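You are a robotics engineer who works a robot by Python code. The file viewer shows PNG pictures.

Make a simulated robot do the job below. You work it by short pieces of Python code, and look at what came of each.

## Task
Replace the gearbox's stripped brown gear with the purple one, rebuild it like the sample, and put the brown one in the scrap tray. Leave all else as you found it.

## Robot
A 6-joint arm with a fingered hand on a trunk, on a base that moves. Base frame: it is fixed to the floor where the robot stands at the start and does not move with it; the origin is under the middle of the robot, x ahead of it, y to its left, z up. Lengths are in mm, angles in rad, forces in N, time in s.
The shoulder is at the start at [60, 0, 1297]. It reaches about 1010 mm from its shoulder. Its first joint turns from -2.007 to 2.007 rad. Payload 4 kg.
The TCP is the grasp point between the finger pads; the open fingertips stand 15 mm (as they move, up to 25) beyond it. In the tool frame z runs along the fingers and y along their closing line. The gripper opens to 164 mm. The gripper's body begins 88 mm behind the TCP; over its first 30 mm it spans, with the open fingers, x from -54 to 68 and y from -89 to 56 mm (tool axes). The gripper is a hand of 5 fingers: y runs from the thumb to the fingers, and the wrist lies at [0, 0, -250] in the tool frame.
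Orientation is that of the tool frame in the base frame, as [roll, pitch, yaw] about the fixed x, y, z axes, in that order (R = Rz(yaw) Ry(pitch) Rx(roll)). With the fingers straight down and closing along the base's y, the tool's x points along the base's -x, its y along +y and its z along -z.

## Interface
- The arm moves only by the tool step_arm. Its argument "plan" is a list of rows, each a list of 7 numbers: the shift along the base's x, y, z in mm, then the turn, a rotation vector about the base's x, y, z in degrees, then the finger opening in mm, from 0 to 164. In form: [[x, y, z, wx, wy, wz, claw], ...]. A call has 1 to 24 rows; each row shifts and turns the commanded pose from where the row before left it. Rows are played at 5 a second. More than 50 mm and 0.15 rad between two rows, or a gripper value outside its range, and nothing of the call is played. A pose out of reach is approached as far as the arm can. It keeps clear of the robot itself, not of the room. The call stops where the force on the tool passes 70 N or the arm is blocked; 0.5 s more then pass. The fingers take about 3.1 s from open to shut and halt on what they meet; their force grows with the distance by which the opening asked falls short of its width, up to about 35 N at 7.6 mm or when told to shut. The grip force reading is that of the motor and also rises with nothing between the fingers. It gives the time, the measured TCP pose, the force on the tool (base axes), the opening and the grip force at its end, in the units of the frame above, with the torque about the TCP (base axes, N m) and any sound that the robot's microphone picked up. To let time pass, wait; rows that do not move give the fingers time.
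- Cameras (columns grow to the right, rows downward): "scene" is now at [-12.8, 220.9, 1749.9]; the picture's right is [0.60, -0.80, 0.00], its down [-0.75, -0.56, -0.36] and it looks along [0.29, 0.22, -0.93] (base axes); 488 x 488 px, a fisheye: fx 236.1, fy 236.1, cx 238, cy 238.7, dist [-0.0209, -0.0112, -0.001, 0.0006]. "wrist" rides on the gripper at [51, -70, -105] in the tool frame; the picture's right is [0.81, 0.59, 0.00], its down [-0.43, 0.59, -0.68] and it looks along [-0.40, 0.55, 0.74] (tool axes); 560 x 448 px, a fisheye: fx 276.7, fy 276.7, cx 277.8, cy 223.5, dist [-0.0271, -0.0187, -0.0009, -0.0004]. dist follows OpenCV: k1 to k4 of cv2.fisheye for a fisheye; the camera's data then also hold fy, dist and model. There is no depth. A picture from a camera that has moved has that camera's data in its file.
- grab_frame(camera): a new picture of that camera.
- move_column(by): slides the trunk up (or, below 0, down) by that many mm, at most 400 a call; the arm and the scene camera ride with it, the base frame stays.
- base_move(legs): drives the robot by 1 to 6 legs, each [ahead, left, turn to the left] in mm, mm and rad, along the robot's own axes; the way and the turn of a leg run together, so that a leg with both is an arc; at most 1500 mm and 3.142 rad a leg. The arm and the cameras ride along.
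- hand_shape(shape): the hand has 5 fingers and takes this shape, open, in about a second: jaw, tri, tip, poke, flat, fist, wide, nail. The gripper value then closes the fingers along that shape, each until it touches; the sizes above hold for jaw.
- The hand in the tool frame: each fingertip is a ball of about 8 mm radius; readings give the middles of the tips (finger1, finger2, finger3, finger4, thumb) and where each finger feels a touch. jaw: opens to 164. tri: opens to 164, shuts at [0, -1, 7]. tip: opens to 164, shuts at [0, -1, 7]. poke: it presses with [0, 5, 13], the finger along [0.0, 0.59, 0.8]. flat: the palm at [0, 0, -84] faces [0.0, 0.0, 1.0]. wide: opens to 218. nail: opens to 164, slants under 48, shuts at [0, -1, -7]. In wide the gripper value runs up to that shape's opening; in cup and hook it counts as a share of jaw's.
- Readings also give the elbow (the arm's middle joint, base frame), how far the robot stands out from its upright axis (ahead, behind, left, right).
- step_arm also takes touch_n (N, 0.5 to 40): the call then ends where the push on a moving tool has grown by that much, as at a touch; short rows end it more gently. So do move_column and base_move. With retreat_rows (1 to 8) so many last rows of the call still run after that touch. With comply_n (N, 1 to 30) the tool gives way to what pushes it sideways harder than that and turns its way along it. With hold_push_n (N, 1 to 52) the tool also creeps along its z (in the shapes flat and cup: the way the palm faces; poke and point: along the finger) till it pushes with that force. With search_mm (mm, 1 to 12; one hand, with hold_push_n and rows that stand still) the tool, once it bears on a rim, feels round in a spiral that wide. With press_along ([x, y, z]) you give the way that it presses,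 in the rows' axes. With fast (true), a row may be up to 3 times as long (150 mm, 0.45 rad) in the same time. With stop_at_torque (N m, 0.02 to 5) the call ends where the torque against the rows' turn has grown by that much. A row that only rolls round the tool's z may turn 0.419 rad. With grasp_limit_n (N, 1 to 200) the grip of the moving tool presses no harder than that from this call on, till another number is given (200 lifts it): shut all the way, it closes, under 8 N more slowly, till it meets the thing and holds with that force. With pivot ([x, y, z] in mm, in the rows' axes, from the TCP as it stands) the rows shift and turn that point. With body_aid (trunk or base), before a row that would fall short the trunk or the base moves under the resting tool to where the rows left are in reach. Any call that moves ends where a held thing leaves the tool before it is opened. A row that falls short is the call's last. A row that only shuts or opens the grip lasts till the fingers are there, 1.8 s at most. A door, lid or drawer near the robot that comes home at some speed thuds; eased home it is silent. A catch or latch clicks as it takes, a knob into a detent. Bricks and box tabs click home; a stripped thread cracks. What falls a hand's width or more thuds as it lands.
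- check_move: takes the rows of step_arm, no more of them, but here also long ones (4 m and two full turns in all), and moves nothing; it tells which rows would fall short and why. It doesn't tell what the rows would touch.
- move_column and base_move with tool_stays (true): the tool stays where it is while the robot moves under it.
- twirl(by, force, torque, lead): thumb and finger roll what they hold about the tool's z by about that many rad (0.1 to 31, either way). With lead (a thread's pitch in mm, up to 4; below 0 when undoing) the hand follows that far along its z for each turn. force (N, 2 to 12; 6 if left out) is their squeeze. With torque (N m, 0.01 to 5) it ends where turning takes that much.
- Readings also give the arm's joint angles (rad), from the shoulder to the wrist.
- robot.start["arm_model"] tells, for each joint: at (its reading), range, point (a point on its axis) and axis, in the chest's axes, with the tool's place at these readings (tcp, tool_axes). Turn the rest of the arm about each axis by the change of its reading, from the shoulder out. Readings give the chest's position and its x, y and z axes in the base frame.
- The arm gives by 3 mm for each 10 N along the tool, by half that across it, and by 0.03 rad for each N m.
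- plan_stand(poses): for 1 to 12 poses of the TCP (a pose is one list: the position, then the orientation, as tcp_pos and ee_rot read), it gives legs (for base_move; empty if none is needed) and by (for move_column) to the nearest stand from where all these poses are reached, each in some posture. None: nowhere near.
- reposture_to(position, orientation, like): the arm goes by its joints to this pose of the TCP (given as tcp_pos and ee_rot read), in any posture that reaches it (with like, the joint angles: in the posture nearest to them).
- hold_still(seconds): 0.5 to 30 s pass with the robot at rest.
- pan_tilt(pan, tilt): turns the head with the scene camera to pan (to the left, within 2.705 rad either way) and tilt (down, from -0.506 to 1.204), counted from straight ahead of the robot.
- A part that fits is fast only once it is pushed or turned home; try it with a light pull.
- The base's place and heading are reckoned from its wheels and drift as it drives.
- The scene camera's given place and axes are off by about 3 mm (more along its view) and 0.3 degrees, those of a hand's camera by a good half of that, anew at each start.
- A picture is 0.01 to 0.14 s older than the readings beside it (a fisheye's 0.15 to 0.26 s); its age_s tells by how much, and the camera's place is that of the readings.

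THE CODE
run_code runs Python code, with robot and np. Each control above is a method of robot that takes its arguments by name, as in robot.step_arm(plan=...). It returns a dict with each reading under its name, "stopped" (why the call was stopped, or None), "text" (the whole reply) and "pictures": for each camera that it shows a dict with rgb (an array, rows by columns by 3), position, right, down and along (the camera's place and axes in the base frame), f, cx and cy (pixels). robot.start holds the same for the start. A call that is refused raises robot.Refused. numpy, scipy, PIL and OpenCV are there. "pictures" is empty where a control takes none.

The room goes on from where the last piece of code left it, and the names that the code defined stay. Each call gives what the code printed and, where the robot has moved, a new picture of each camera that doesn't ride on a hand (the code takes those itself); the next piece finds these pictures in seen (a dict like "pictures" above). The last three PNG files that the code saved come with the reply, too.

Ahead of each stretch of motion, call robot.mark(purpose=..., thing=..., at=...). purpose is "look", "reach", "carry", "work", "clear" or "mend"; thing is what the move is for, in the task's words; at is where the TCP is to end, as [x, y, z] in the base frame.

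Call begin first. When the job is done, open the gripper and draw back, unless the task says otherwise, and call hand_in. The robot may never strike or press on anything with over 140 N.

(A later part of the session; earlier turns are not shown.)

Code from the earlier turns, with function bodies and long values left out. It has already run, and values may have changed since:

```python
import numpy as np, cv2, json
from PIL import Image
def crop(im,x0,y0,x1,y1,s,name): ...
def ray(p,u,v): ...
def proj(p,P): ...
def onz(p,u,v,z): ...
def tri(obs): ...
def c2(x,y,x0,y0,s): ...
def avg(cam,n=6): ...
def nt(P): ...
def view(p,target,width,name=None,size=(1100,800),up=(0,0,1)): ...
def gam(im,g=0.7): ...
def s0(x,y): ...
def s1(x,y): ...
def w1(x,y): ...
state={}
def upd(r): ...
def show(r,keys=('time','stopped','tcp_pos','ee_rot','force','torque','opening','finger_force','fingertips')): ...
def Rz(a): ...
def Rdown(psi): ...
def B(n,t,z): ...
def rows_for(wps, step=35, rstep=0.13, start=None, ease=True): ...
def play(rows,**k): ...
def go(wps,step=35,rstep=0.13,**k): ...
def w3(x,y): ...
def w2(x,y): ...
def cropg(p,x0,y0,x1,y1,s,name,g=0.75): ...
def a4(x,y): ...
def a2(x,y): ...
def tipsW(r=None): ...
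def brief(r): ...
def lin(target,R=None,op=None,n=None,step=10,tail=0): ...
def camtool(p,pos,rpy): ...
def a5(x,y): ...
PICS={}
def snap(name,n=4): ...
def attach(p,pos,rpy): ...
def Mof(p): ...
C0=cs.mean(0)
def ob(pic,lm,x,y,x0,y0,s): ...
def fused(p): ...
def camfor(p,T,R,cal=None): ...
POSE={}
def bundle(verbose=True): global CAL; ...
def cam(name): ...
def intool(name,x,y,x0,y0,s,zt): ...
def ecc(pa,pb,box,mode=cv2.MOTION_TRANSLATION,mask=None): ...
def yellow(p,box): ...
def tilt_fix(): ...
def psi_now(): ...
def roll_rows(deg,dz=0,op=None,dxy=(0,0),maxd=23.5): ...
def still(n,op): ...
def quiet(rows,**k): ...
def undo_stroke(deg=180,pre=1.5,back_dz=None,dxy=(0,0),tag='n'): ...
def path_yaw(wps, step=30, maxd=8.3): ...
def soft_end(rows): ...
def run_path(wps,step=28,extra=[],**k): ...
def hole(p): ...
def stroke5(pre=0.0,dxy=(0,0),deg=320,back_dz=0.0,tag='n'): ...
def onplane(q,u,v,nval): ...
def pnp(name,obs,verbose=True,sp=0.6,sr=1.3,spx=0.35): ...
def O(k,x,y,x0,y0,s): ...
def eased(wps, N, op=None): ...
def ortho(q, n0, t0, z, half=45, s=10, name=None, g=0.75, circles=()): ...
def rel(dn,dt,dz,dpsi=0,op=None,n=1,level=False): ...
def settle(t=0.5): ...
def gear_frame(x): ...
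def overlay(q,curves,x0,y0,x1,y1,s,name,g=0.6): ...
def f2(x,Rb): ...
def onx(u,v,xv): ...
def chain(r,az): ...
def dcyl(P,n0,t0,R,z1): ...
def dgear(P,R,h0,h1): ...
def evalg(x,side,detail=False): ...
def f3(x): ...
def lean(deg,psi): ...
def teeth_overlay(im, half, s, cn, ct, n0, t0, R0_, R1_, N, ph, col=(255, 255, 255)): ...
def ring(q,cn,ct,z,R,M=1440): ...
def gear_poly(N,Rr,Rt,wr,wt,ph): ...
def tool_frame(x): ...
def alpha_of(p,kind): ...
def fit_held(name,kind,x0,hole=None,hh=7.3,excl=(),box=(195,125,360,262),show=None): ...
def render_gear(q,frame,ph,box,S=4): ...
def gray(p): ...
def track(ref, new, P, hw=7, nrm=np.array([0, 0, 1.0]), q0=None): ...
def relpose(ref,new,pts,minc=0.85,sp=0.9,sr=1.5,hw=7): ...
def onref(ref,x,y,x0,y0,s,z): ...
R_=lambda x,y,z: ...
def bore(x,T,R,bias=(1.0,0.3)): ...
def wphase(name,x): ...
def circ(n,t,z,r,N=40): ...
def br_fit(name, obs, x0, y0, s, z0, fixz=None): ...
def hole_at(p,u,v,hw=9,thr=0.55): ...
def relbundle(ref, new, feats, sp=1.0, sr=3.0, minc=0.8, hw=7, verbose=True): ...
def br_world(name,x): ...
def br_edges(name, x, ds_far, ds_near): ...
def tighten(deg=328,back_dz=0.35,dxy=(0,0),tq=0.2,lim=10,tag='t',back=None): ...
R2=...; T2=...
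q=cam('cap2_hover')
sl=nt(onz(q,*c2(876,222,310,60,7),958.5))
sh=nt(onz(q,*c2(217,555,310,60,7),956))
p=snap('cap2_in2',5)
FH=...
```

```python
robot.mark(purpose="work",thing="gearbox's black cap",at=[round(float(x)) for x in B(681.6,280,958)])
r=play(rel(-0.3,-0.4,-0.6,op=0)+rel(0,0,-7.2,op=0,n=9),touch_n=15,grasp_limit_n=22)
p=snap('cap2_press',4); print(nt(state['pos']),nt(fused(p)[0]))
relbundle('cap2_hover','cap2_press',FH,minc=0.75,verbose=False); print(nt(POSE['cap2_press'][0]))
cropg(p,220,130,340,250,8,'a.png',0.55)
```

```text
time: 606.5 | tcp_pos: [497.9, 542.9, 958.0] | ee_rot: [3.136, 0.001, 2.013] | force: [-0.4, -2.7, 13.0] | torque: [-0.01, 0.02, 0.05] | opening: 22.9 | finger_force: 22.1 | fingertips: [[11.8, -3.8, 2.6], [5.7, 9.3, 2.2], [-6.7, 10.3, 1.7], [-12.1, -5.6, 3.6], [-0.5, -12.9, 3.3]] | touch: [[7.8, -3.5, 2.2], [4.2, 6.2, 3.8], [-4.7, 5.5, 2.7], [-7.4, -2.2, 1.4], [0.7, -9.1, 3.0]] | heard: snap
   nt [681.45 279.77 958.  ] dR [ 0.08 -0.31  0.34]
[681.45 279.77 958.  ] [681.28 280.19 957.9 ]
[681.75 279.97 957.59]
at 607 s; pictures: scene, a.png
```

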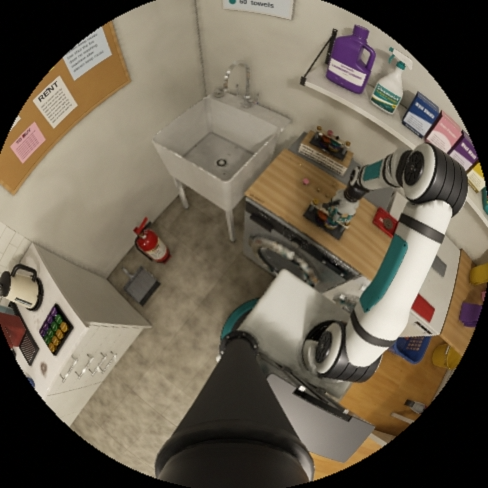

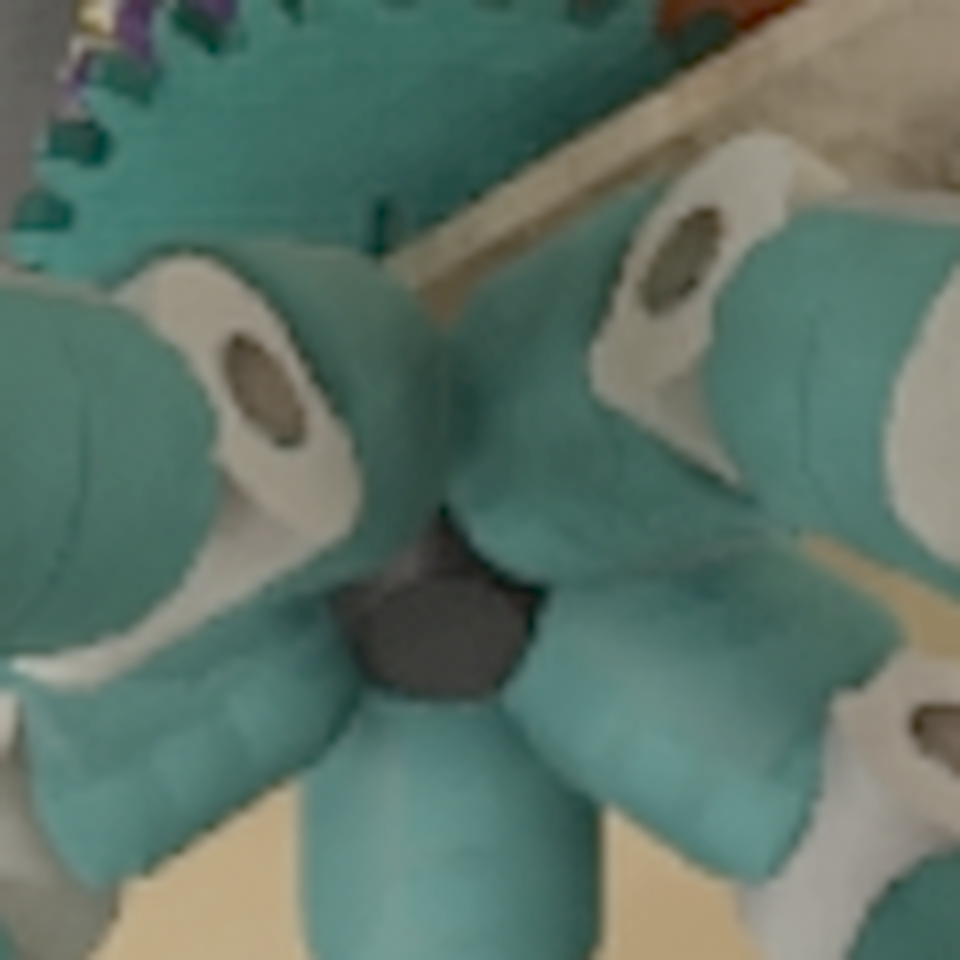

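```python
r=quiet(rel(0,0,4.4,op=0,n=3)+still(2,0)); f=r['mean force'][2]; print(nt(state['pos']),r['mean force'],r.get('heard'))
up=float(np.clip((f+2.8)/2.7,0,2.2))
r=play(rel(0,0,up,op=0,n=2)+still(3,0)); print(up)
p=snap('cap2_pull',4); relbundle('cap2_hover','cap2_pull',FH,minc=0.75,verbose=False); print(nt(POSE['cap2_pull'][0]))
cropg(p,220,130,340,250,8,'a.png',0.55)
```

```text
[682.48 279.84 958.9 ] [-0.22, -2.28, 3.94] None
time: 608.7 | tcp_pos: [498.6, 543.4, 959.3] | ee_rot: [3.136, 0.0, 2.014] | force: [-0.6, -0.4, -0.8] | mean force: [-0.29, -1.76, 0.32] | torque: [0.05, 0.02, -0.01] | opening: 23.2 | finger_force: 21.5 | fingertips: [[11.8, -3.8, 2.6], [6.5, 8.1, 2.9], [-7.3, 9.8, 3.5], [-12.0, -4.0, 2.9], [-0.5, -12.9, 3.3]] | touch: [[7.7, -2.4, 3.3], [4.8, 6.7, 3.7], [-4.3, 6.7, 2.4], [-7.6, -3.2, 3.5], [-0.6, -8.0, 2.9]]
   nt [682.3  279.92 959.3 ] dR [ 0.14 -0.29  0.39]
2.2
[681.86 280.33 958.74]
at 609 s; pictures: scene, a.png
```

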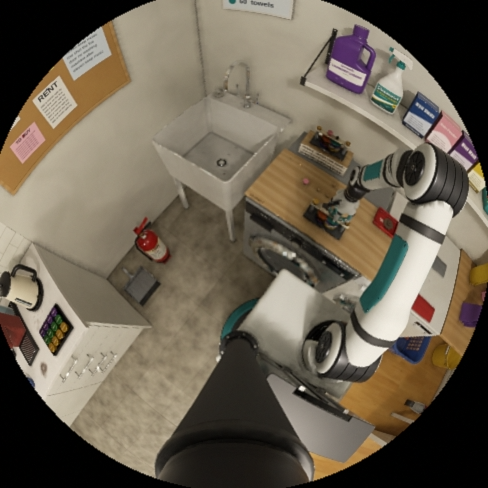

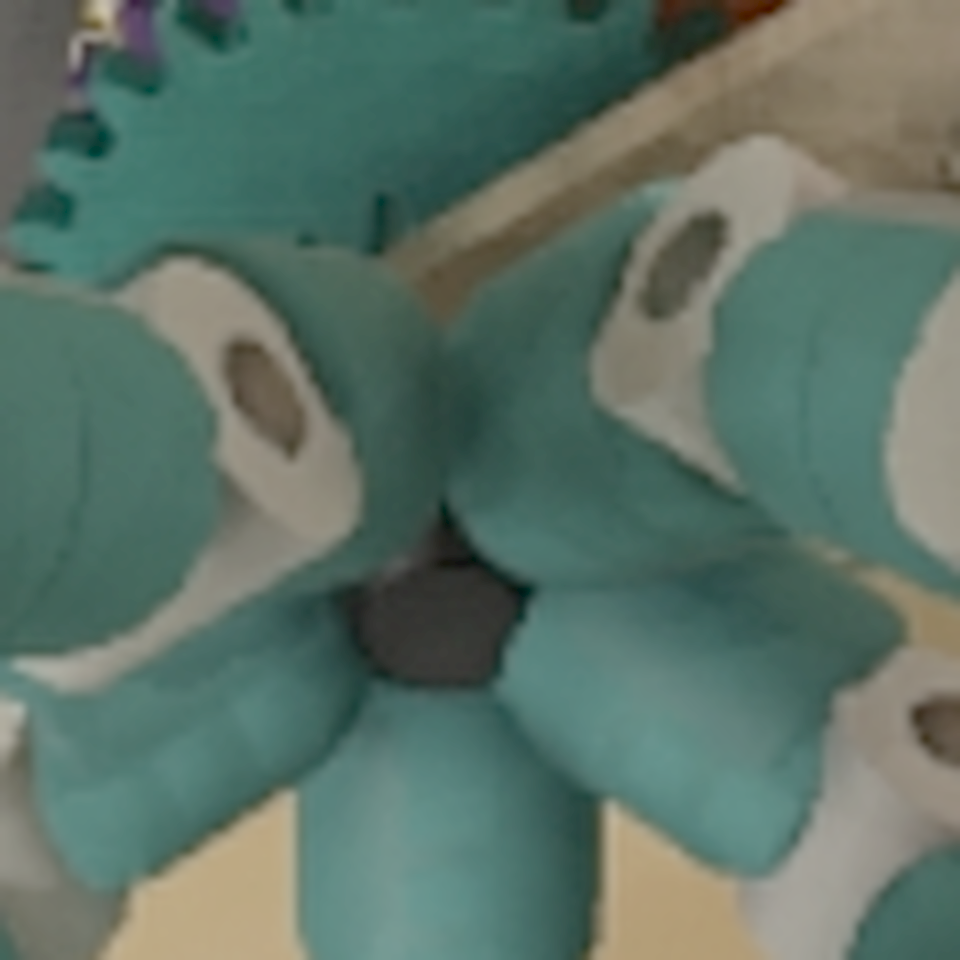

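```python
r=play(rel(0,0,1.6,op=0,n=2)+still(3,0))
p=snap('cap2_pull2',4); relbundle('cap2_hover','cap2_pull2',FH,minc=0.75,verbose=False); print(nt(POSE['cap2_pull2'][0]))
cropg(p,220,130,340,250,8,'a.png',0.55)
```

```text
time: 609.9 | tcp_pos: [499.7, 544.3, 959.7] | ee_rot: [3.136, 0.0, 2.014] | force: [1.0, -1.3, -4.9] | mean force: [0.04, -1.73, -5.2] | torque: [0.05, 0.01, 0.03] | opening: 23.0 | finger_force: 21.4 | fingertips: [[11.8, -3.8, 2.6], [6.5, 8.1, 2.9], [-7.8, 9.6, 2.9], [-11.5, -5.2, 2.6], [-0.5, -12.9, 3.3]] | touch: [[7.3, -1.6, 3.4], [4.2, 6.3, 3.8], [-5.1, 7.1, 3.3], [-7.6, -3.3, 2.9], [-0.5, -8.5, 3.3]]
   nt [683.68 280.27 959.7 ] dR [ 0.14 -0.29  0.39]
[681.47 280.   959.75]
at 610 s; pictures: scene, a.png
```

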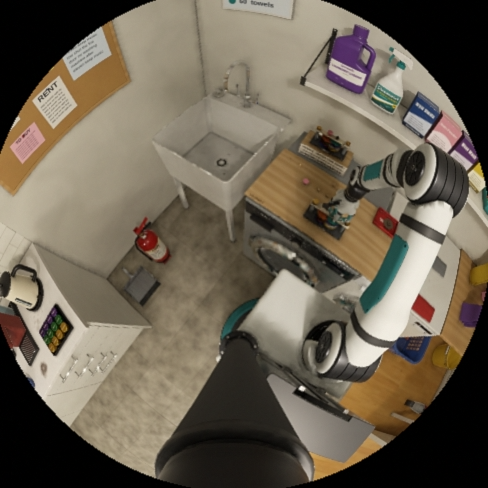

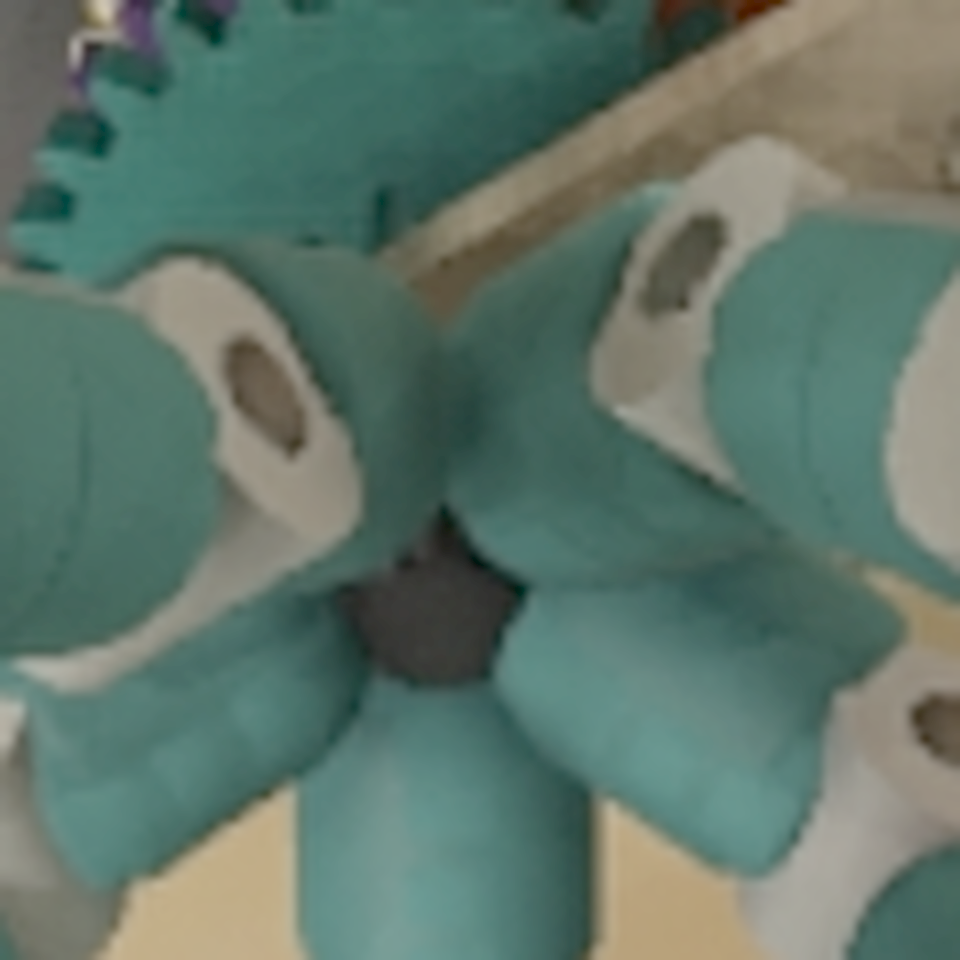

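```python
robot.mark(purpose="clear",thing="gearbox's black cap",at=[round(float(x)) for x in B(682,280,980)])
r=quiet([[0,0,-1.0,0,0,0,12],[0,0,0,0,0,0,18],[0,0,1.5,0,0,0,24],[0,0,2,0,0,0,29],[0,0,6,0,0,0,33],[0,0,11,0,0,0,36]]); print(r['stopped'],r.get('heard'),r['text'].split('\n')[-1])
p=snap('cap2_done',2); cropg(p,220,110,340,230,6,'b.png',0.6)
robot.mark(purpose="reach",thing="gearbox's pink knob",at=[round(float(x)) for x in B(800.5,470.2,885)])
rows=eased([(B(715,325,990),-65,38),(B(788,450,955),-65,40),(B(800.5,470.2,904),-65,40)],12)
r=play(rows); settle()
p=snap('knob2_pre',5); print(nt(p['position']-p['R']@C0), nt(p['tcp']), psi_now(), state['r']['opening'])
cropg(p,220,120,340,240,8,'a.png',0.7)
```

```text
None None head pan, tilt: [0.642, 1.201]
time: 614.4 | tcp_pos: [523.3, 766.3, 903.9] | ee_rot: [3.138, 0.0, 2.002] | force: [0.4, -0.2, -0.2] | torque: [0.0, -0.02, 0.0] | opening: 39.4 | finger_force: 0.1 | fingertips: [[26.4, -9.2, 6.4], [16.2, 22.2, 6.3], [-15.7, 20.9, 5.5], [-25.8, -8.3, 6.5], [0.1, -28.7, 7.3]]
   nt [799.4  471.18 903.9 ] dR [ 0.09 -0.19 -0.29]
[799.23 471.98 904.87] [799.54 471.23 903.9 ] -65.29384941480922 39.4
at 615 s; pictures: scene, b.png, a.png
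```

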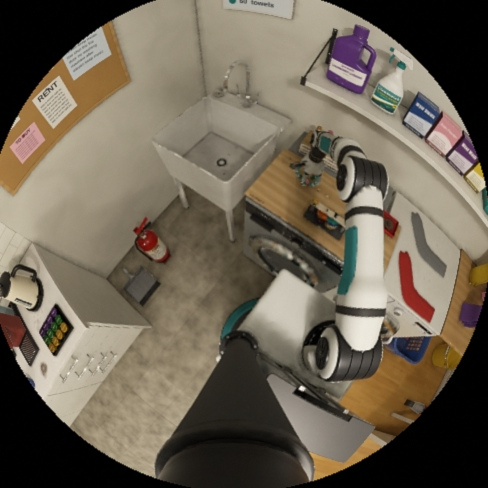

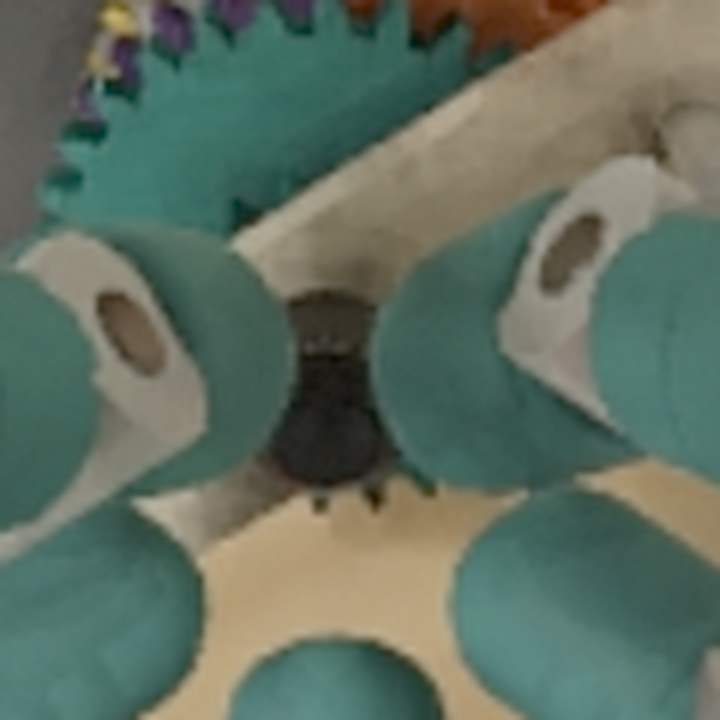

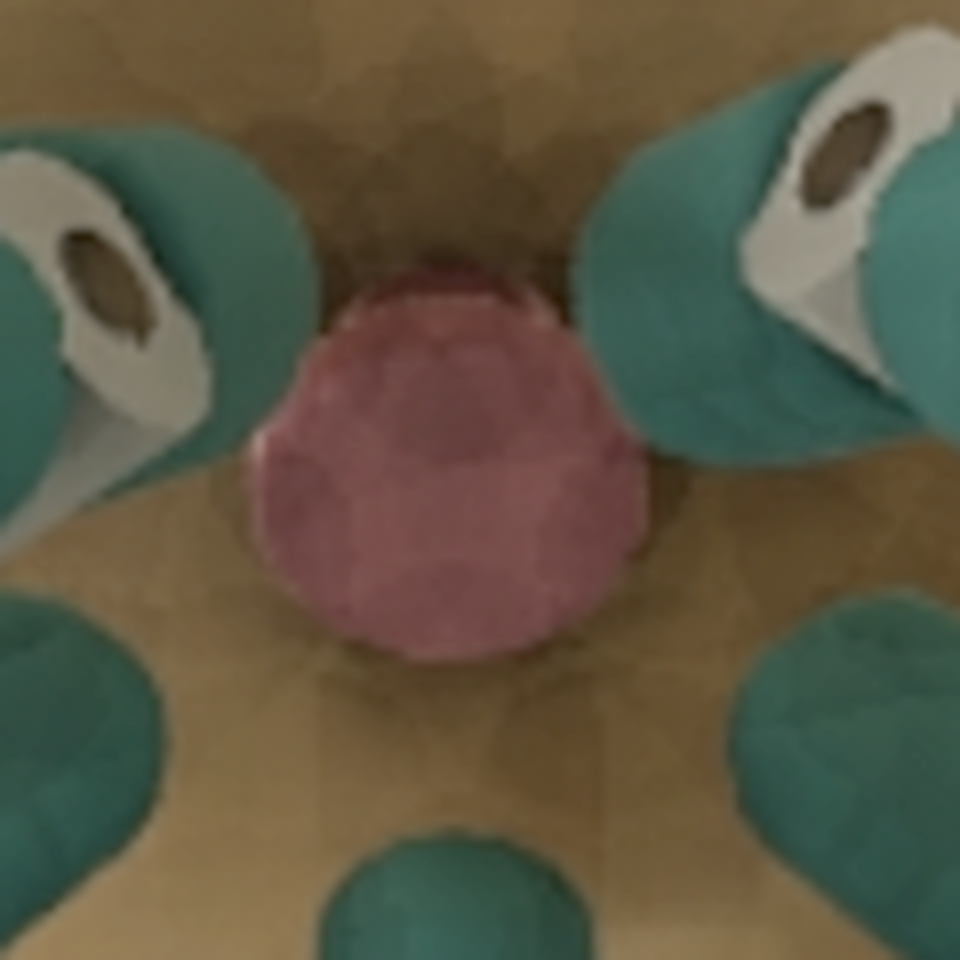

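```python
zt=23.1
h=intool('knob2_pre',451,499,220,120,8,zt); dW=nt(state['R']@np.array([h[0]+0.2,h[1]-0.2,0])); print(h,dW)
dz=-18.8
r=quiet(rel(dW[0]*0.7,dW[1]*0.7,dz*0.6,0,38)+rel(0,0,dz*0.28,0,36)+rel(0,0,dz*0.12,0,34),touch_n=3); print(r['stopped'],nt(state['pos']),r['fingertips']); settle()
p=snap('knob2_low',5); print(nt(p['position']-p['R']@C0), nt(p['tcp']))
cropg(p,220,140,340,260,8,'a.png',0.7)
```

```text
[-1.01  1.42 23.1 ] [ 1.21 -0.82  0.  ]
None [799.77 470.79 883.6 ] [[23.2, -8.4, 6.9], [14.4, 20.1, 6.2], [-14.8, 19.9, 5.8], [-23.5, -7.9, 7.0], [-0.2, -25.1, 7.3]]
[801.23 470.82 883.37] [799.77 470.79 883.8 ]
at 617 s; pictures: scene, a.png
```

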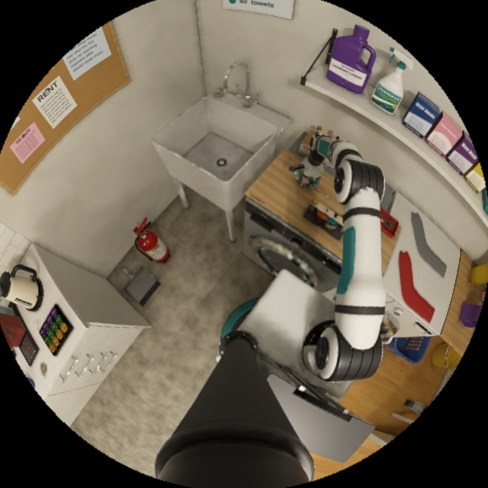

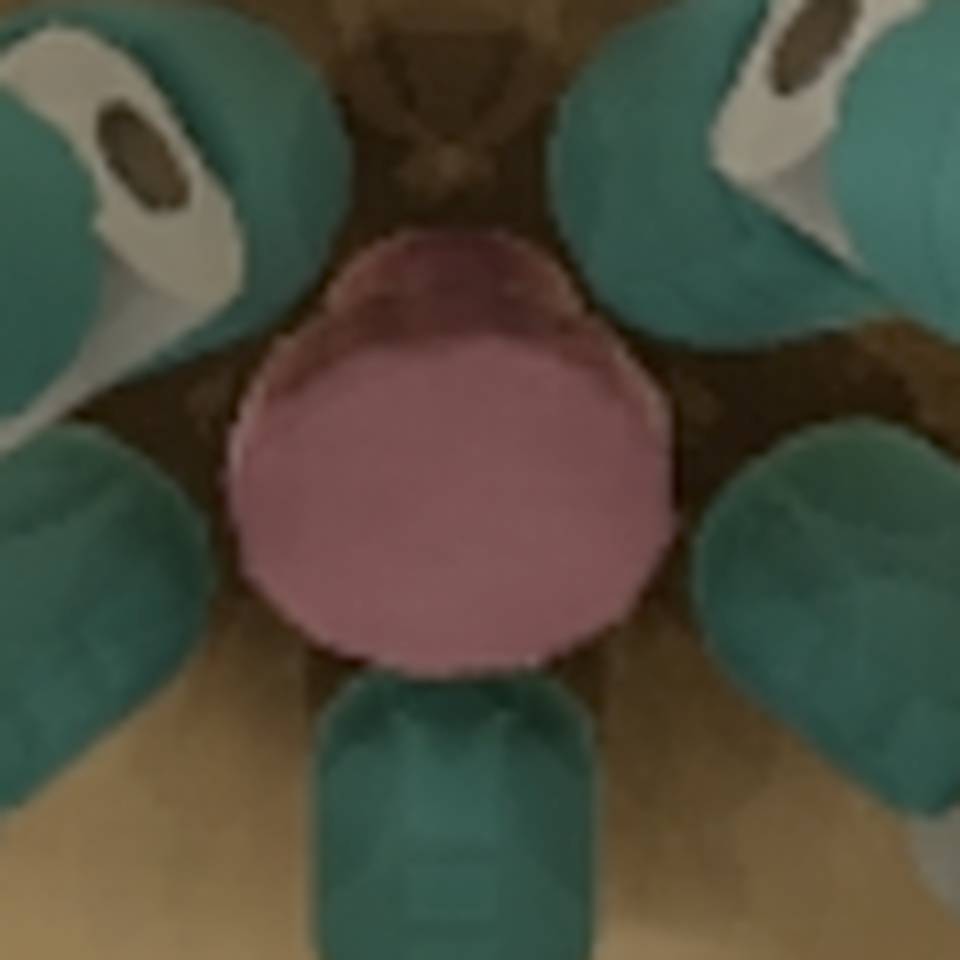

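```python
r=play([[0,0,1.4,0,0,0,31],[0,0,0,0,0,0,29]]+still(4,14),grasp_limit_n=12); settle()
p=snap('knob2_grip',5); print(nt(p['position']-p['R']@C0), nt(p['tcp']))
cropg(p,220,140,340,260,8,'a.png',0.7)
```

```text
time: 618.4 | tcp_pos: [524.3, 764.8, 884.4] | ee_rot: [3.138, 0.0, 2.002] | force: [0.3, 0.1, -0.5] | mean force: [-0.33, 0.06, 0.17] | torque: [-0.01, 0.0, -0.03] | opening: 31.9 | finger_force: 11.9 | fingertips: [[18.3, -6.4, 4.9], [10.0, 14.7, 4.3], [-10.7, 14.8, 4.5], [-17.8, -6.5, 5.1], [0.1, -19.6, 3.9]] | touch: [[13.4, -4.5, 4.7], [8.2, 11.2, 4.4], [-8.8, 11.5, 5.3], [-12.9, -4.9, 4.5], [0.7, -14.0, 4.0]]
   nt [799.67 469.4  884.4 ] dR [ 0.09 -0.19 -0.29]
[799.63 470.47 884.77] [799.71 469.49 884.4 ]
at 619 s; pictures: scene, a.png
```

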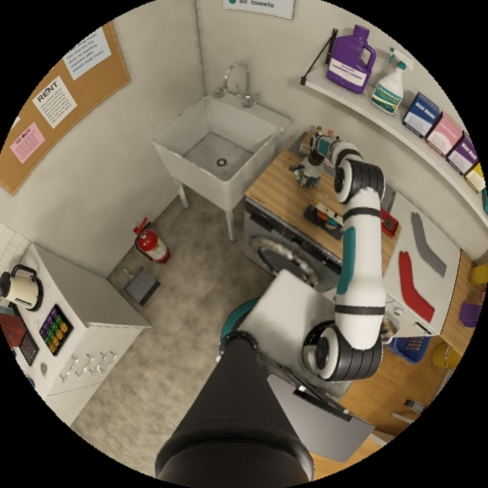

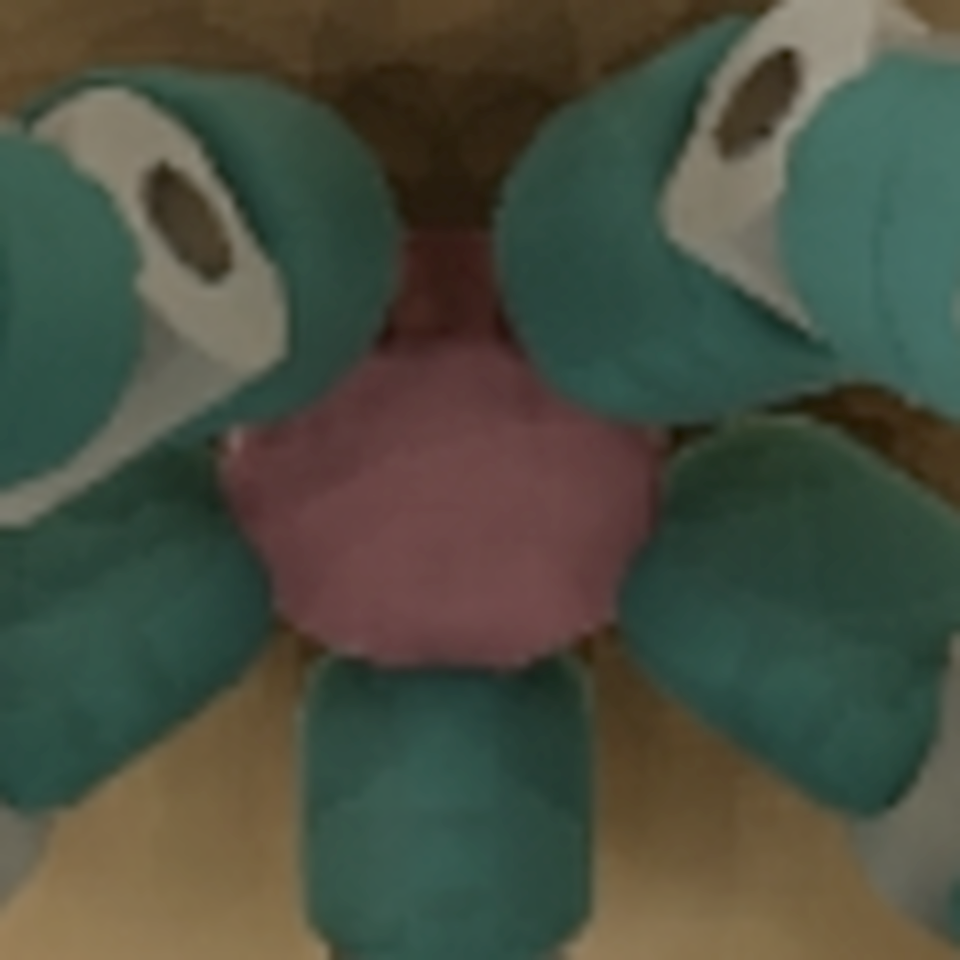

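```python
robot.mark(purpose="carry",thing="gearbox's pink knob",at=[round(float(x)) for x in B(681.4,322,966.5)])
c=nt(state['pos']); ps=psi_now()
rows=eased([(B(c[0],c[1],c[2]+14),ps,14),(B(790,458,950),ps,14),(B(742,398,996),ps,14),(B(688,330,997),ps,14),(B(681.3,322.3,983),ps,14)],17)
r=play(rows); settle()
p=snap('knob2_hover',6); print(nt(p['position']-p['R']@C0), nt(p['tcp']), psi_now())
Image.fromarray(cv2.resize(gam(p['rgb'],0.75),None,fx=2,fy=2,interpolation=cv2.INTER_LANCZOS4)).save('a.png')
cropg(p,220,140,340,260,8,'b.png',0.7)
Image.fromarray(cv2.resize(gam(PICS['W6']['rgb'],0.75),None,fx=2,fy=2,interpolation=cv2.INTER_LANCZOS4)).save('c.png')
```

```text
time: 622.6 | tcp_pos: [480.4, 579.4, 984.5] | ee_rot: [3.138, 0.0, 2.002] | force: [0.1, -0.2, -0.4] | torque: [0.0, -0.01, -0.01] | opening: 32.1 | finger_force: 12.2 | fingertips: [[17.9, -5.3, 3.9], [10.0, 14.7, 4.3], [-10.7, 14.8, 4.5], [-17.8, -6.5, 5.1], [0.1, -19.6, 3.9]] | touch: [[13.4, -4.3, 4.1], [8.3, 12.0, 3.9], [-9.0, 11.1, 3.6], [-13.1, -5.4, 5.1], [-0.2, -14.4, 3.5]]
   nt [681.13 320.24 984.5 ] dR [ 0.09 -0.19 -0.29]
[681.95 322.23 984.57] [681.3  320.61 984.7 ] -65.29384941480922
at 623 s; pictures: scene, a.png, b.png, c.png
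```

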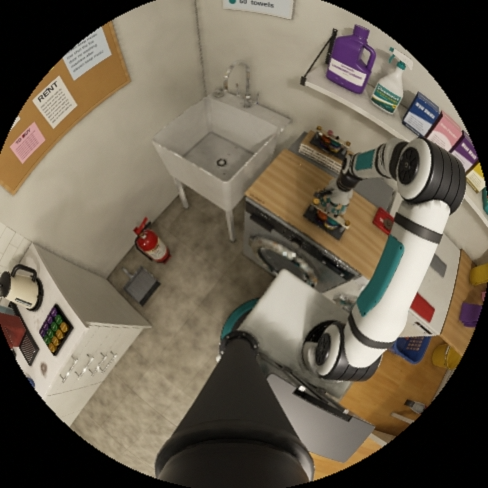

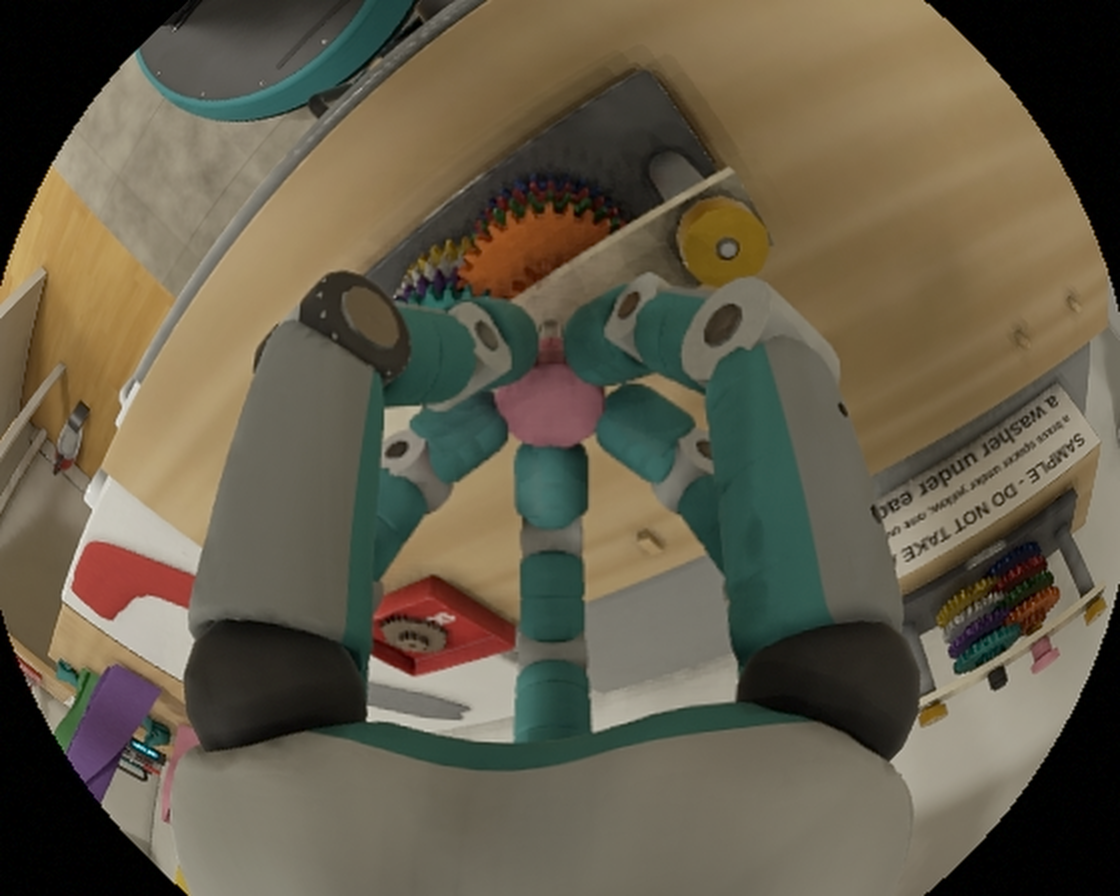

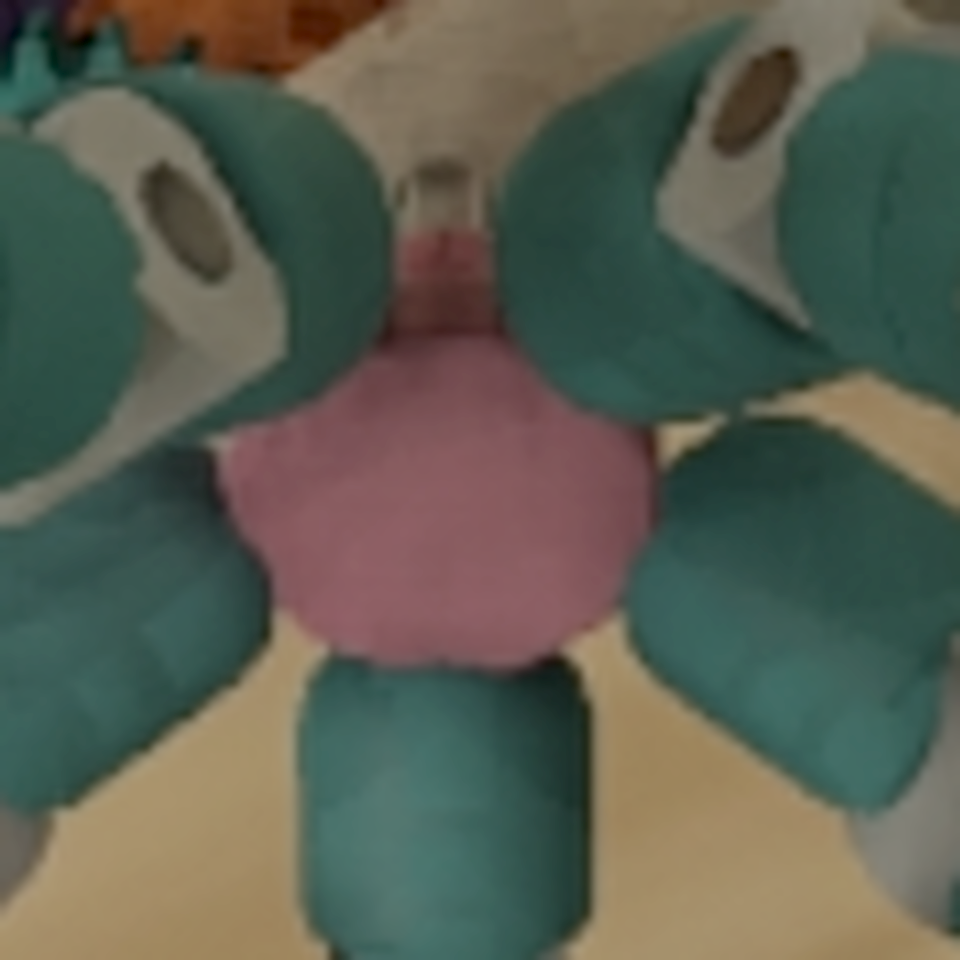

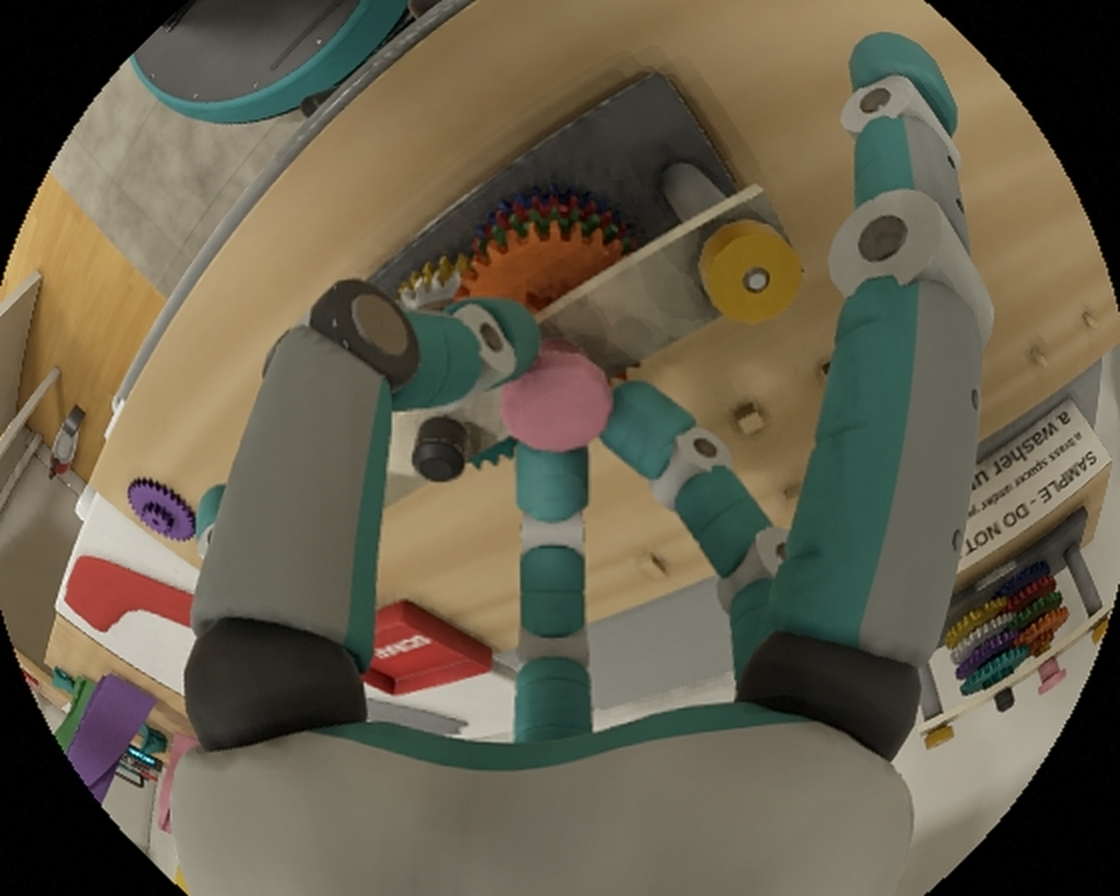

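```python
FK=[(u/2,v/2,z,sz) for u,v,z,sz in [(655,74,872,0.7),(672,168,872,1),(757,280,958.3,0.7),(757,188,941,2),(653,563,867,2),(1038,352,866,2),(1000,500,880,15),(1060,460,880,15),(1004,700,1010,30),(938,738,1010,30),(260,80,300,60),(312,105,400,150),(68,435,400,200),(54,374,400,200),(78,562,858,4),(100,625,858,4),(88,495,860,3),(145,760,860,60),(550,135,871,1),(432,272,888,2),(550,205,888,3)]]
if 'r' not in PICS['W6']: pass
print('W6' in POSE)
T,R=relbundle('W6','knob2_hover',FK,minc=0.75,sp=1.0)
q=cam('knob2_hover')
print('shaft foot',nt(onz(q,*c2(441,198,220,140,8),944.3)),'studL',nt(onz(q,*c2(728,248,0,0,2),958.5)))
print('W6 knob',nt(onz(cam('W6'),*c2(557,405,0,0,2),963.8)),'W6 studL',nt(onz(cam('W6'),*c2(757,280,0,0,2),958.5)))
bl=intool('knob2_low',452,506,220,140,8,2.3); el=intool('knob2_low',452,228,220,140,8,22.1); print('standing: top',bl,'hub edge',el,el-bl)
for zt in (1.8,2.5,3.2):
    b=intool('knob2_hover',441,502,220,140,8,zt); e=intool('knob2_hover',443,230,220,140,8,zt+19.8); bot=e-(el-bl)+[0,0,19.8]
    print(b,bot,nt(T+R@b),nt(T+R@bot))
```

```text
True
  weak 275.0 102.5 0.66
knob2_hover tcp [681.72 322.56 984.04] corr [-0.44  1.07 -0.63  0.26  3.1  -1.7 ] sd [0.14 0.12 0.28 0.59 1.06 0.35] res [ 0.2  0.6  2.  -1.5 -0.   0.6 -0.2 -0.  -0.6 -0.2 -0.1 -0.3  0.1 -0.   0.   0.   0.1 -0.  -0.2  0.1 -0.   0.5 -0.1 -1.2  0.3  0.1  0.4  0.2 -0.  -0.  -0.2
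  0.3  0.1 -0.2 -0.2  0.   4.6 -2.7 -0.4  0.3]
shaft foot [681.28 321.96 944.3 ] studL [680.96 379.84 958.5 ]
W6 knob [681.13 322.53 963.8 ] W6 studL [681.45 379.58 958.5 ]
standing: top [-0.05  0.29  2.3 ] hub edge [ 4.8  -6.44 22.1 ] [ 4.85 -6.73 19.8 ]
[-0.18 -0.69  1.8 ] [-0.45 -0.18 21.6 ] [681.03 322.38 982.24] [681.56 322.11 962.44]
[-0.51 -0.25  2.5 ] [-0.71  0.16 22.3 ] [681.48 322.05 981.54] [681.9  321.86 961.74]
[-0.84  0.2   3.2 ] [-0.96  0.5  23.  ] [681.92 321.72 980.84] [682.24 321.6  961.04]
at 623 s; pictures: none, as the robot has not moved
```

```python
r=play(rel(-0.6,0.1,-4,op=14,n=2)+rel(0,0,-17,op=14,n=14),touch_n=3); settle()
p=snap('knob2_in',5); print(nt(state['pos']),nt(fused(p)[0]),nt(np.array(state['r']['mean force'])))
relbundle('W6','knob2_in',FK,minc=0.75,verbose=False); print(nt(POSE['knob2_in'][0]))
cropg(p,220,140,340,260,8,'b.png',0.7)
```

```text
time: 625.5 | tcp_pos: [479.6, 580.9, 975.2] | ee_rot: [3.138, 0.002, 2.002] | force: [1.0, -3.4, -0.3] | torque: [-0.05, -0.01, -0.01] | opening: 31.9 | finger_force: 12.0 | fingertips: [[17.9, -5.3, 3.9], [10.3, 15.1, 3.8], [-11.8, 14.7, 3.6], [-17.8, -5.4, 4.2], [-0.3, -19.0, 4.6]] | touch: [[13.0, -4.0, 3.6], [7.4, 11.2, 4.2], [-9.3, 11.2, 3.9], [-12.7, -5.0, 3.7], [-0.1, -13.8, 3.9]] | stopped in row 9: the force on the tool changed by as much as was asked; the commanded pose now lies on the row's line, as far along as the tool got
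   nt [681.04 321.94 975.2 ] dR [-0.02 -0.23 -0.29]
[681.17 321.99 975.4 ] [681.86 322.74 975.24] [-0.65 -1.56 -1.22]
[681.57 323.22 975.11]
at 626 s; pictures: scene, b.png
```

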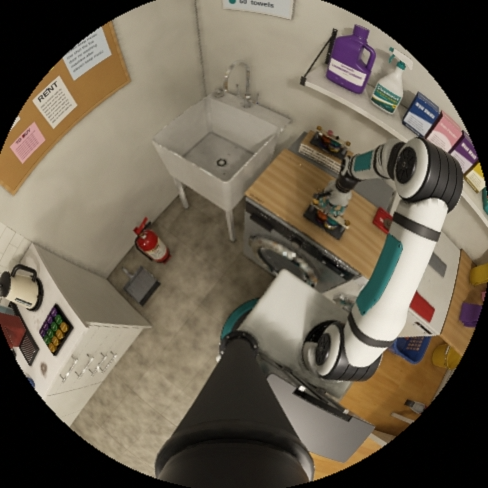

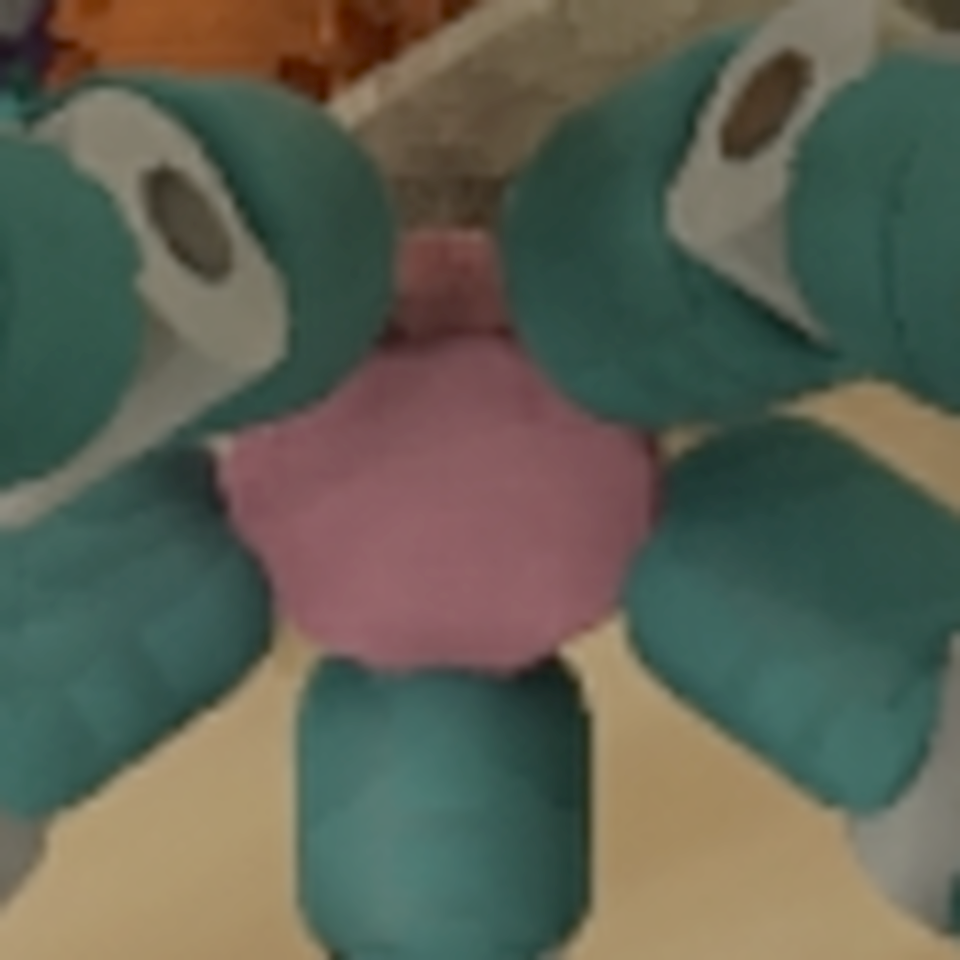

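```python
robot.mark(purpose="work",thing="gearbox's pink knob",at=[round(float(x)) for x in B(681.3,322.4,966)])
r=play(rel(-0.25,-0.6,-1,op=14)+rel(0,0,-5,op=14,n=3)+rel(0,0,-7.5,op=14,n=9),touch_n=14,grasp_limit_n=22)
p=snap('knob2_press',4); print(nt(state['pos']),nt(fused(p)[0]))
relbundle('W6','knob2_press',FK,minc=0.75,verbose=False); print(nt(POSE['knob2_press'][0]))
cropg(p,220,140,340,260,8,'b.png',0.7)
```

```text
time: 628.8 | tcp_pos: [479.9, 581.6, 966.0] | ee_rot: [3.138, 0.0, 2.004] | force: [-1.6, -3.5, 11.0] | torque: [-0.03, 0.07, 0.05] | opening: 31.9 | finger_force: 22.2 | fingertips: [[17.9, -5.3, 3.9], [10.8, 14.4, 3.3], [-10.7, 15.1, 3.7], [-17.8, -5.4, 4.2], [-0.2, -18.8, 3.9]] | touch: [[13.2, -4.6, 3.5], [8.1, 10.9, 3.8], [-8.3, 11.0, 4.7], [-12.9, -4.8, 3.8], [0.3, -13.9, 3.7]] | heard: snap
   nt [681.61 322.45 966.  ] dR [ 0.09 -0.19 -0.18]
[681.61 322.45 966.  ] [681.41 322.56 964.69]
[681.21 322.56 965.8 ]
at 629 s; pictures: scene, b.png
```

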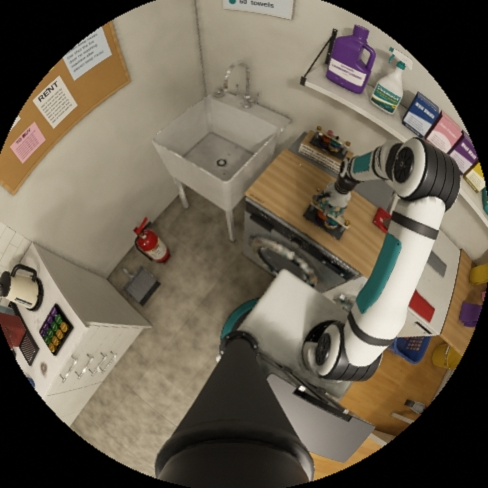

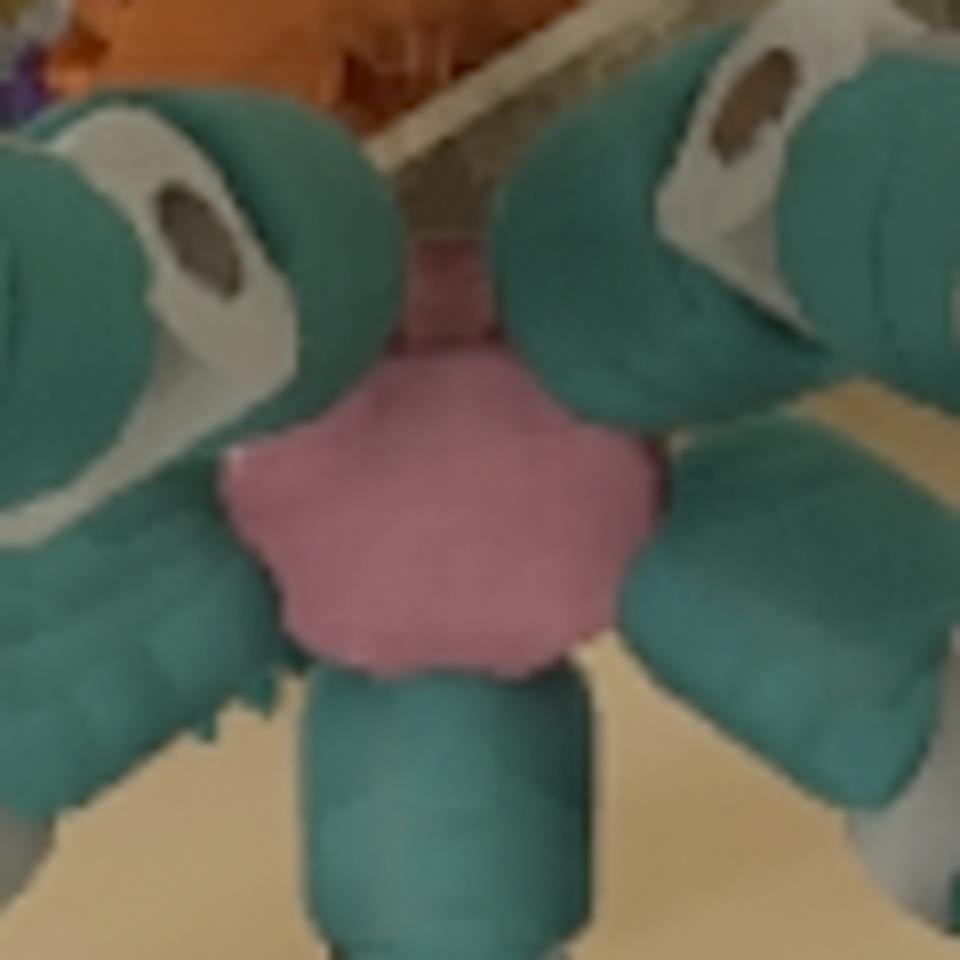

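```python
r=quiet(rel(-0.3,-0.3,5.2,op=14,n=4)+still(2,14)); f=r['mean force'][2]; print(nt(state['pos']),r['mean force'],r.get('heard'))
if f>-2:
    up=float(np.clip((f+3.0)/3.0,0.4,2.2)); print(up)
    r=play(rel(0,0,up,op=14,n=2)+still(3,14))
p=snap('knob2_pull',4); relbundle('W6','knob2_pull',FK,minc=0.75,verbose=False); print(nt(POSE['knob2_pull'][0]))
cropg(p,220,140,340,260,8,'b.png',0.7)
```

```text
[681.65 320.88 966.5 ] [0.07, -1.67, -1.76] None
0.41333333333333333
time: 631.2 | tcp_pos: [480.4, 580.1, 966.6] | ee_rot: [3.138, -0.002, 2.004] | force: [1.8, 0.5, -3.9] | mean force: [1.01, 0.43, -2.81] | torque: [0.0, -0.02, 0.07] | opening: 31.8 | finger_force: 22.3 | fingertips: [[18.0, -5.3, 3.2], [10.8, 14.4, 3.3], [-10.7, 15.1, 3.7], [-17.8, -5.4, 4.2], [-0.2, -18.8, 3.9]] | touch: [[13.4, -4.1, 3.7], [8.2, 11.9, 3.5], [-8.0, 10.5, 4.1], [-13.2, -5.3, 4.5], [-0.4, -14.5, 4.3]]
   nt [681.42 320.88 966.6 ] dR [ 0.19 -0.14 -0.18]
[681.13 321.96 966.35]
at 631 s; pictures: scene, b.png
```

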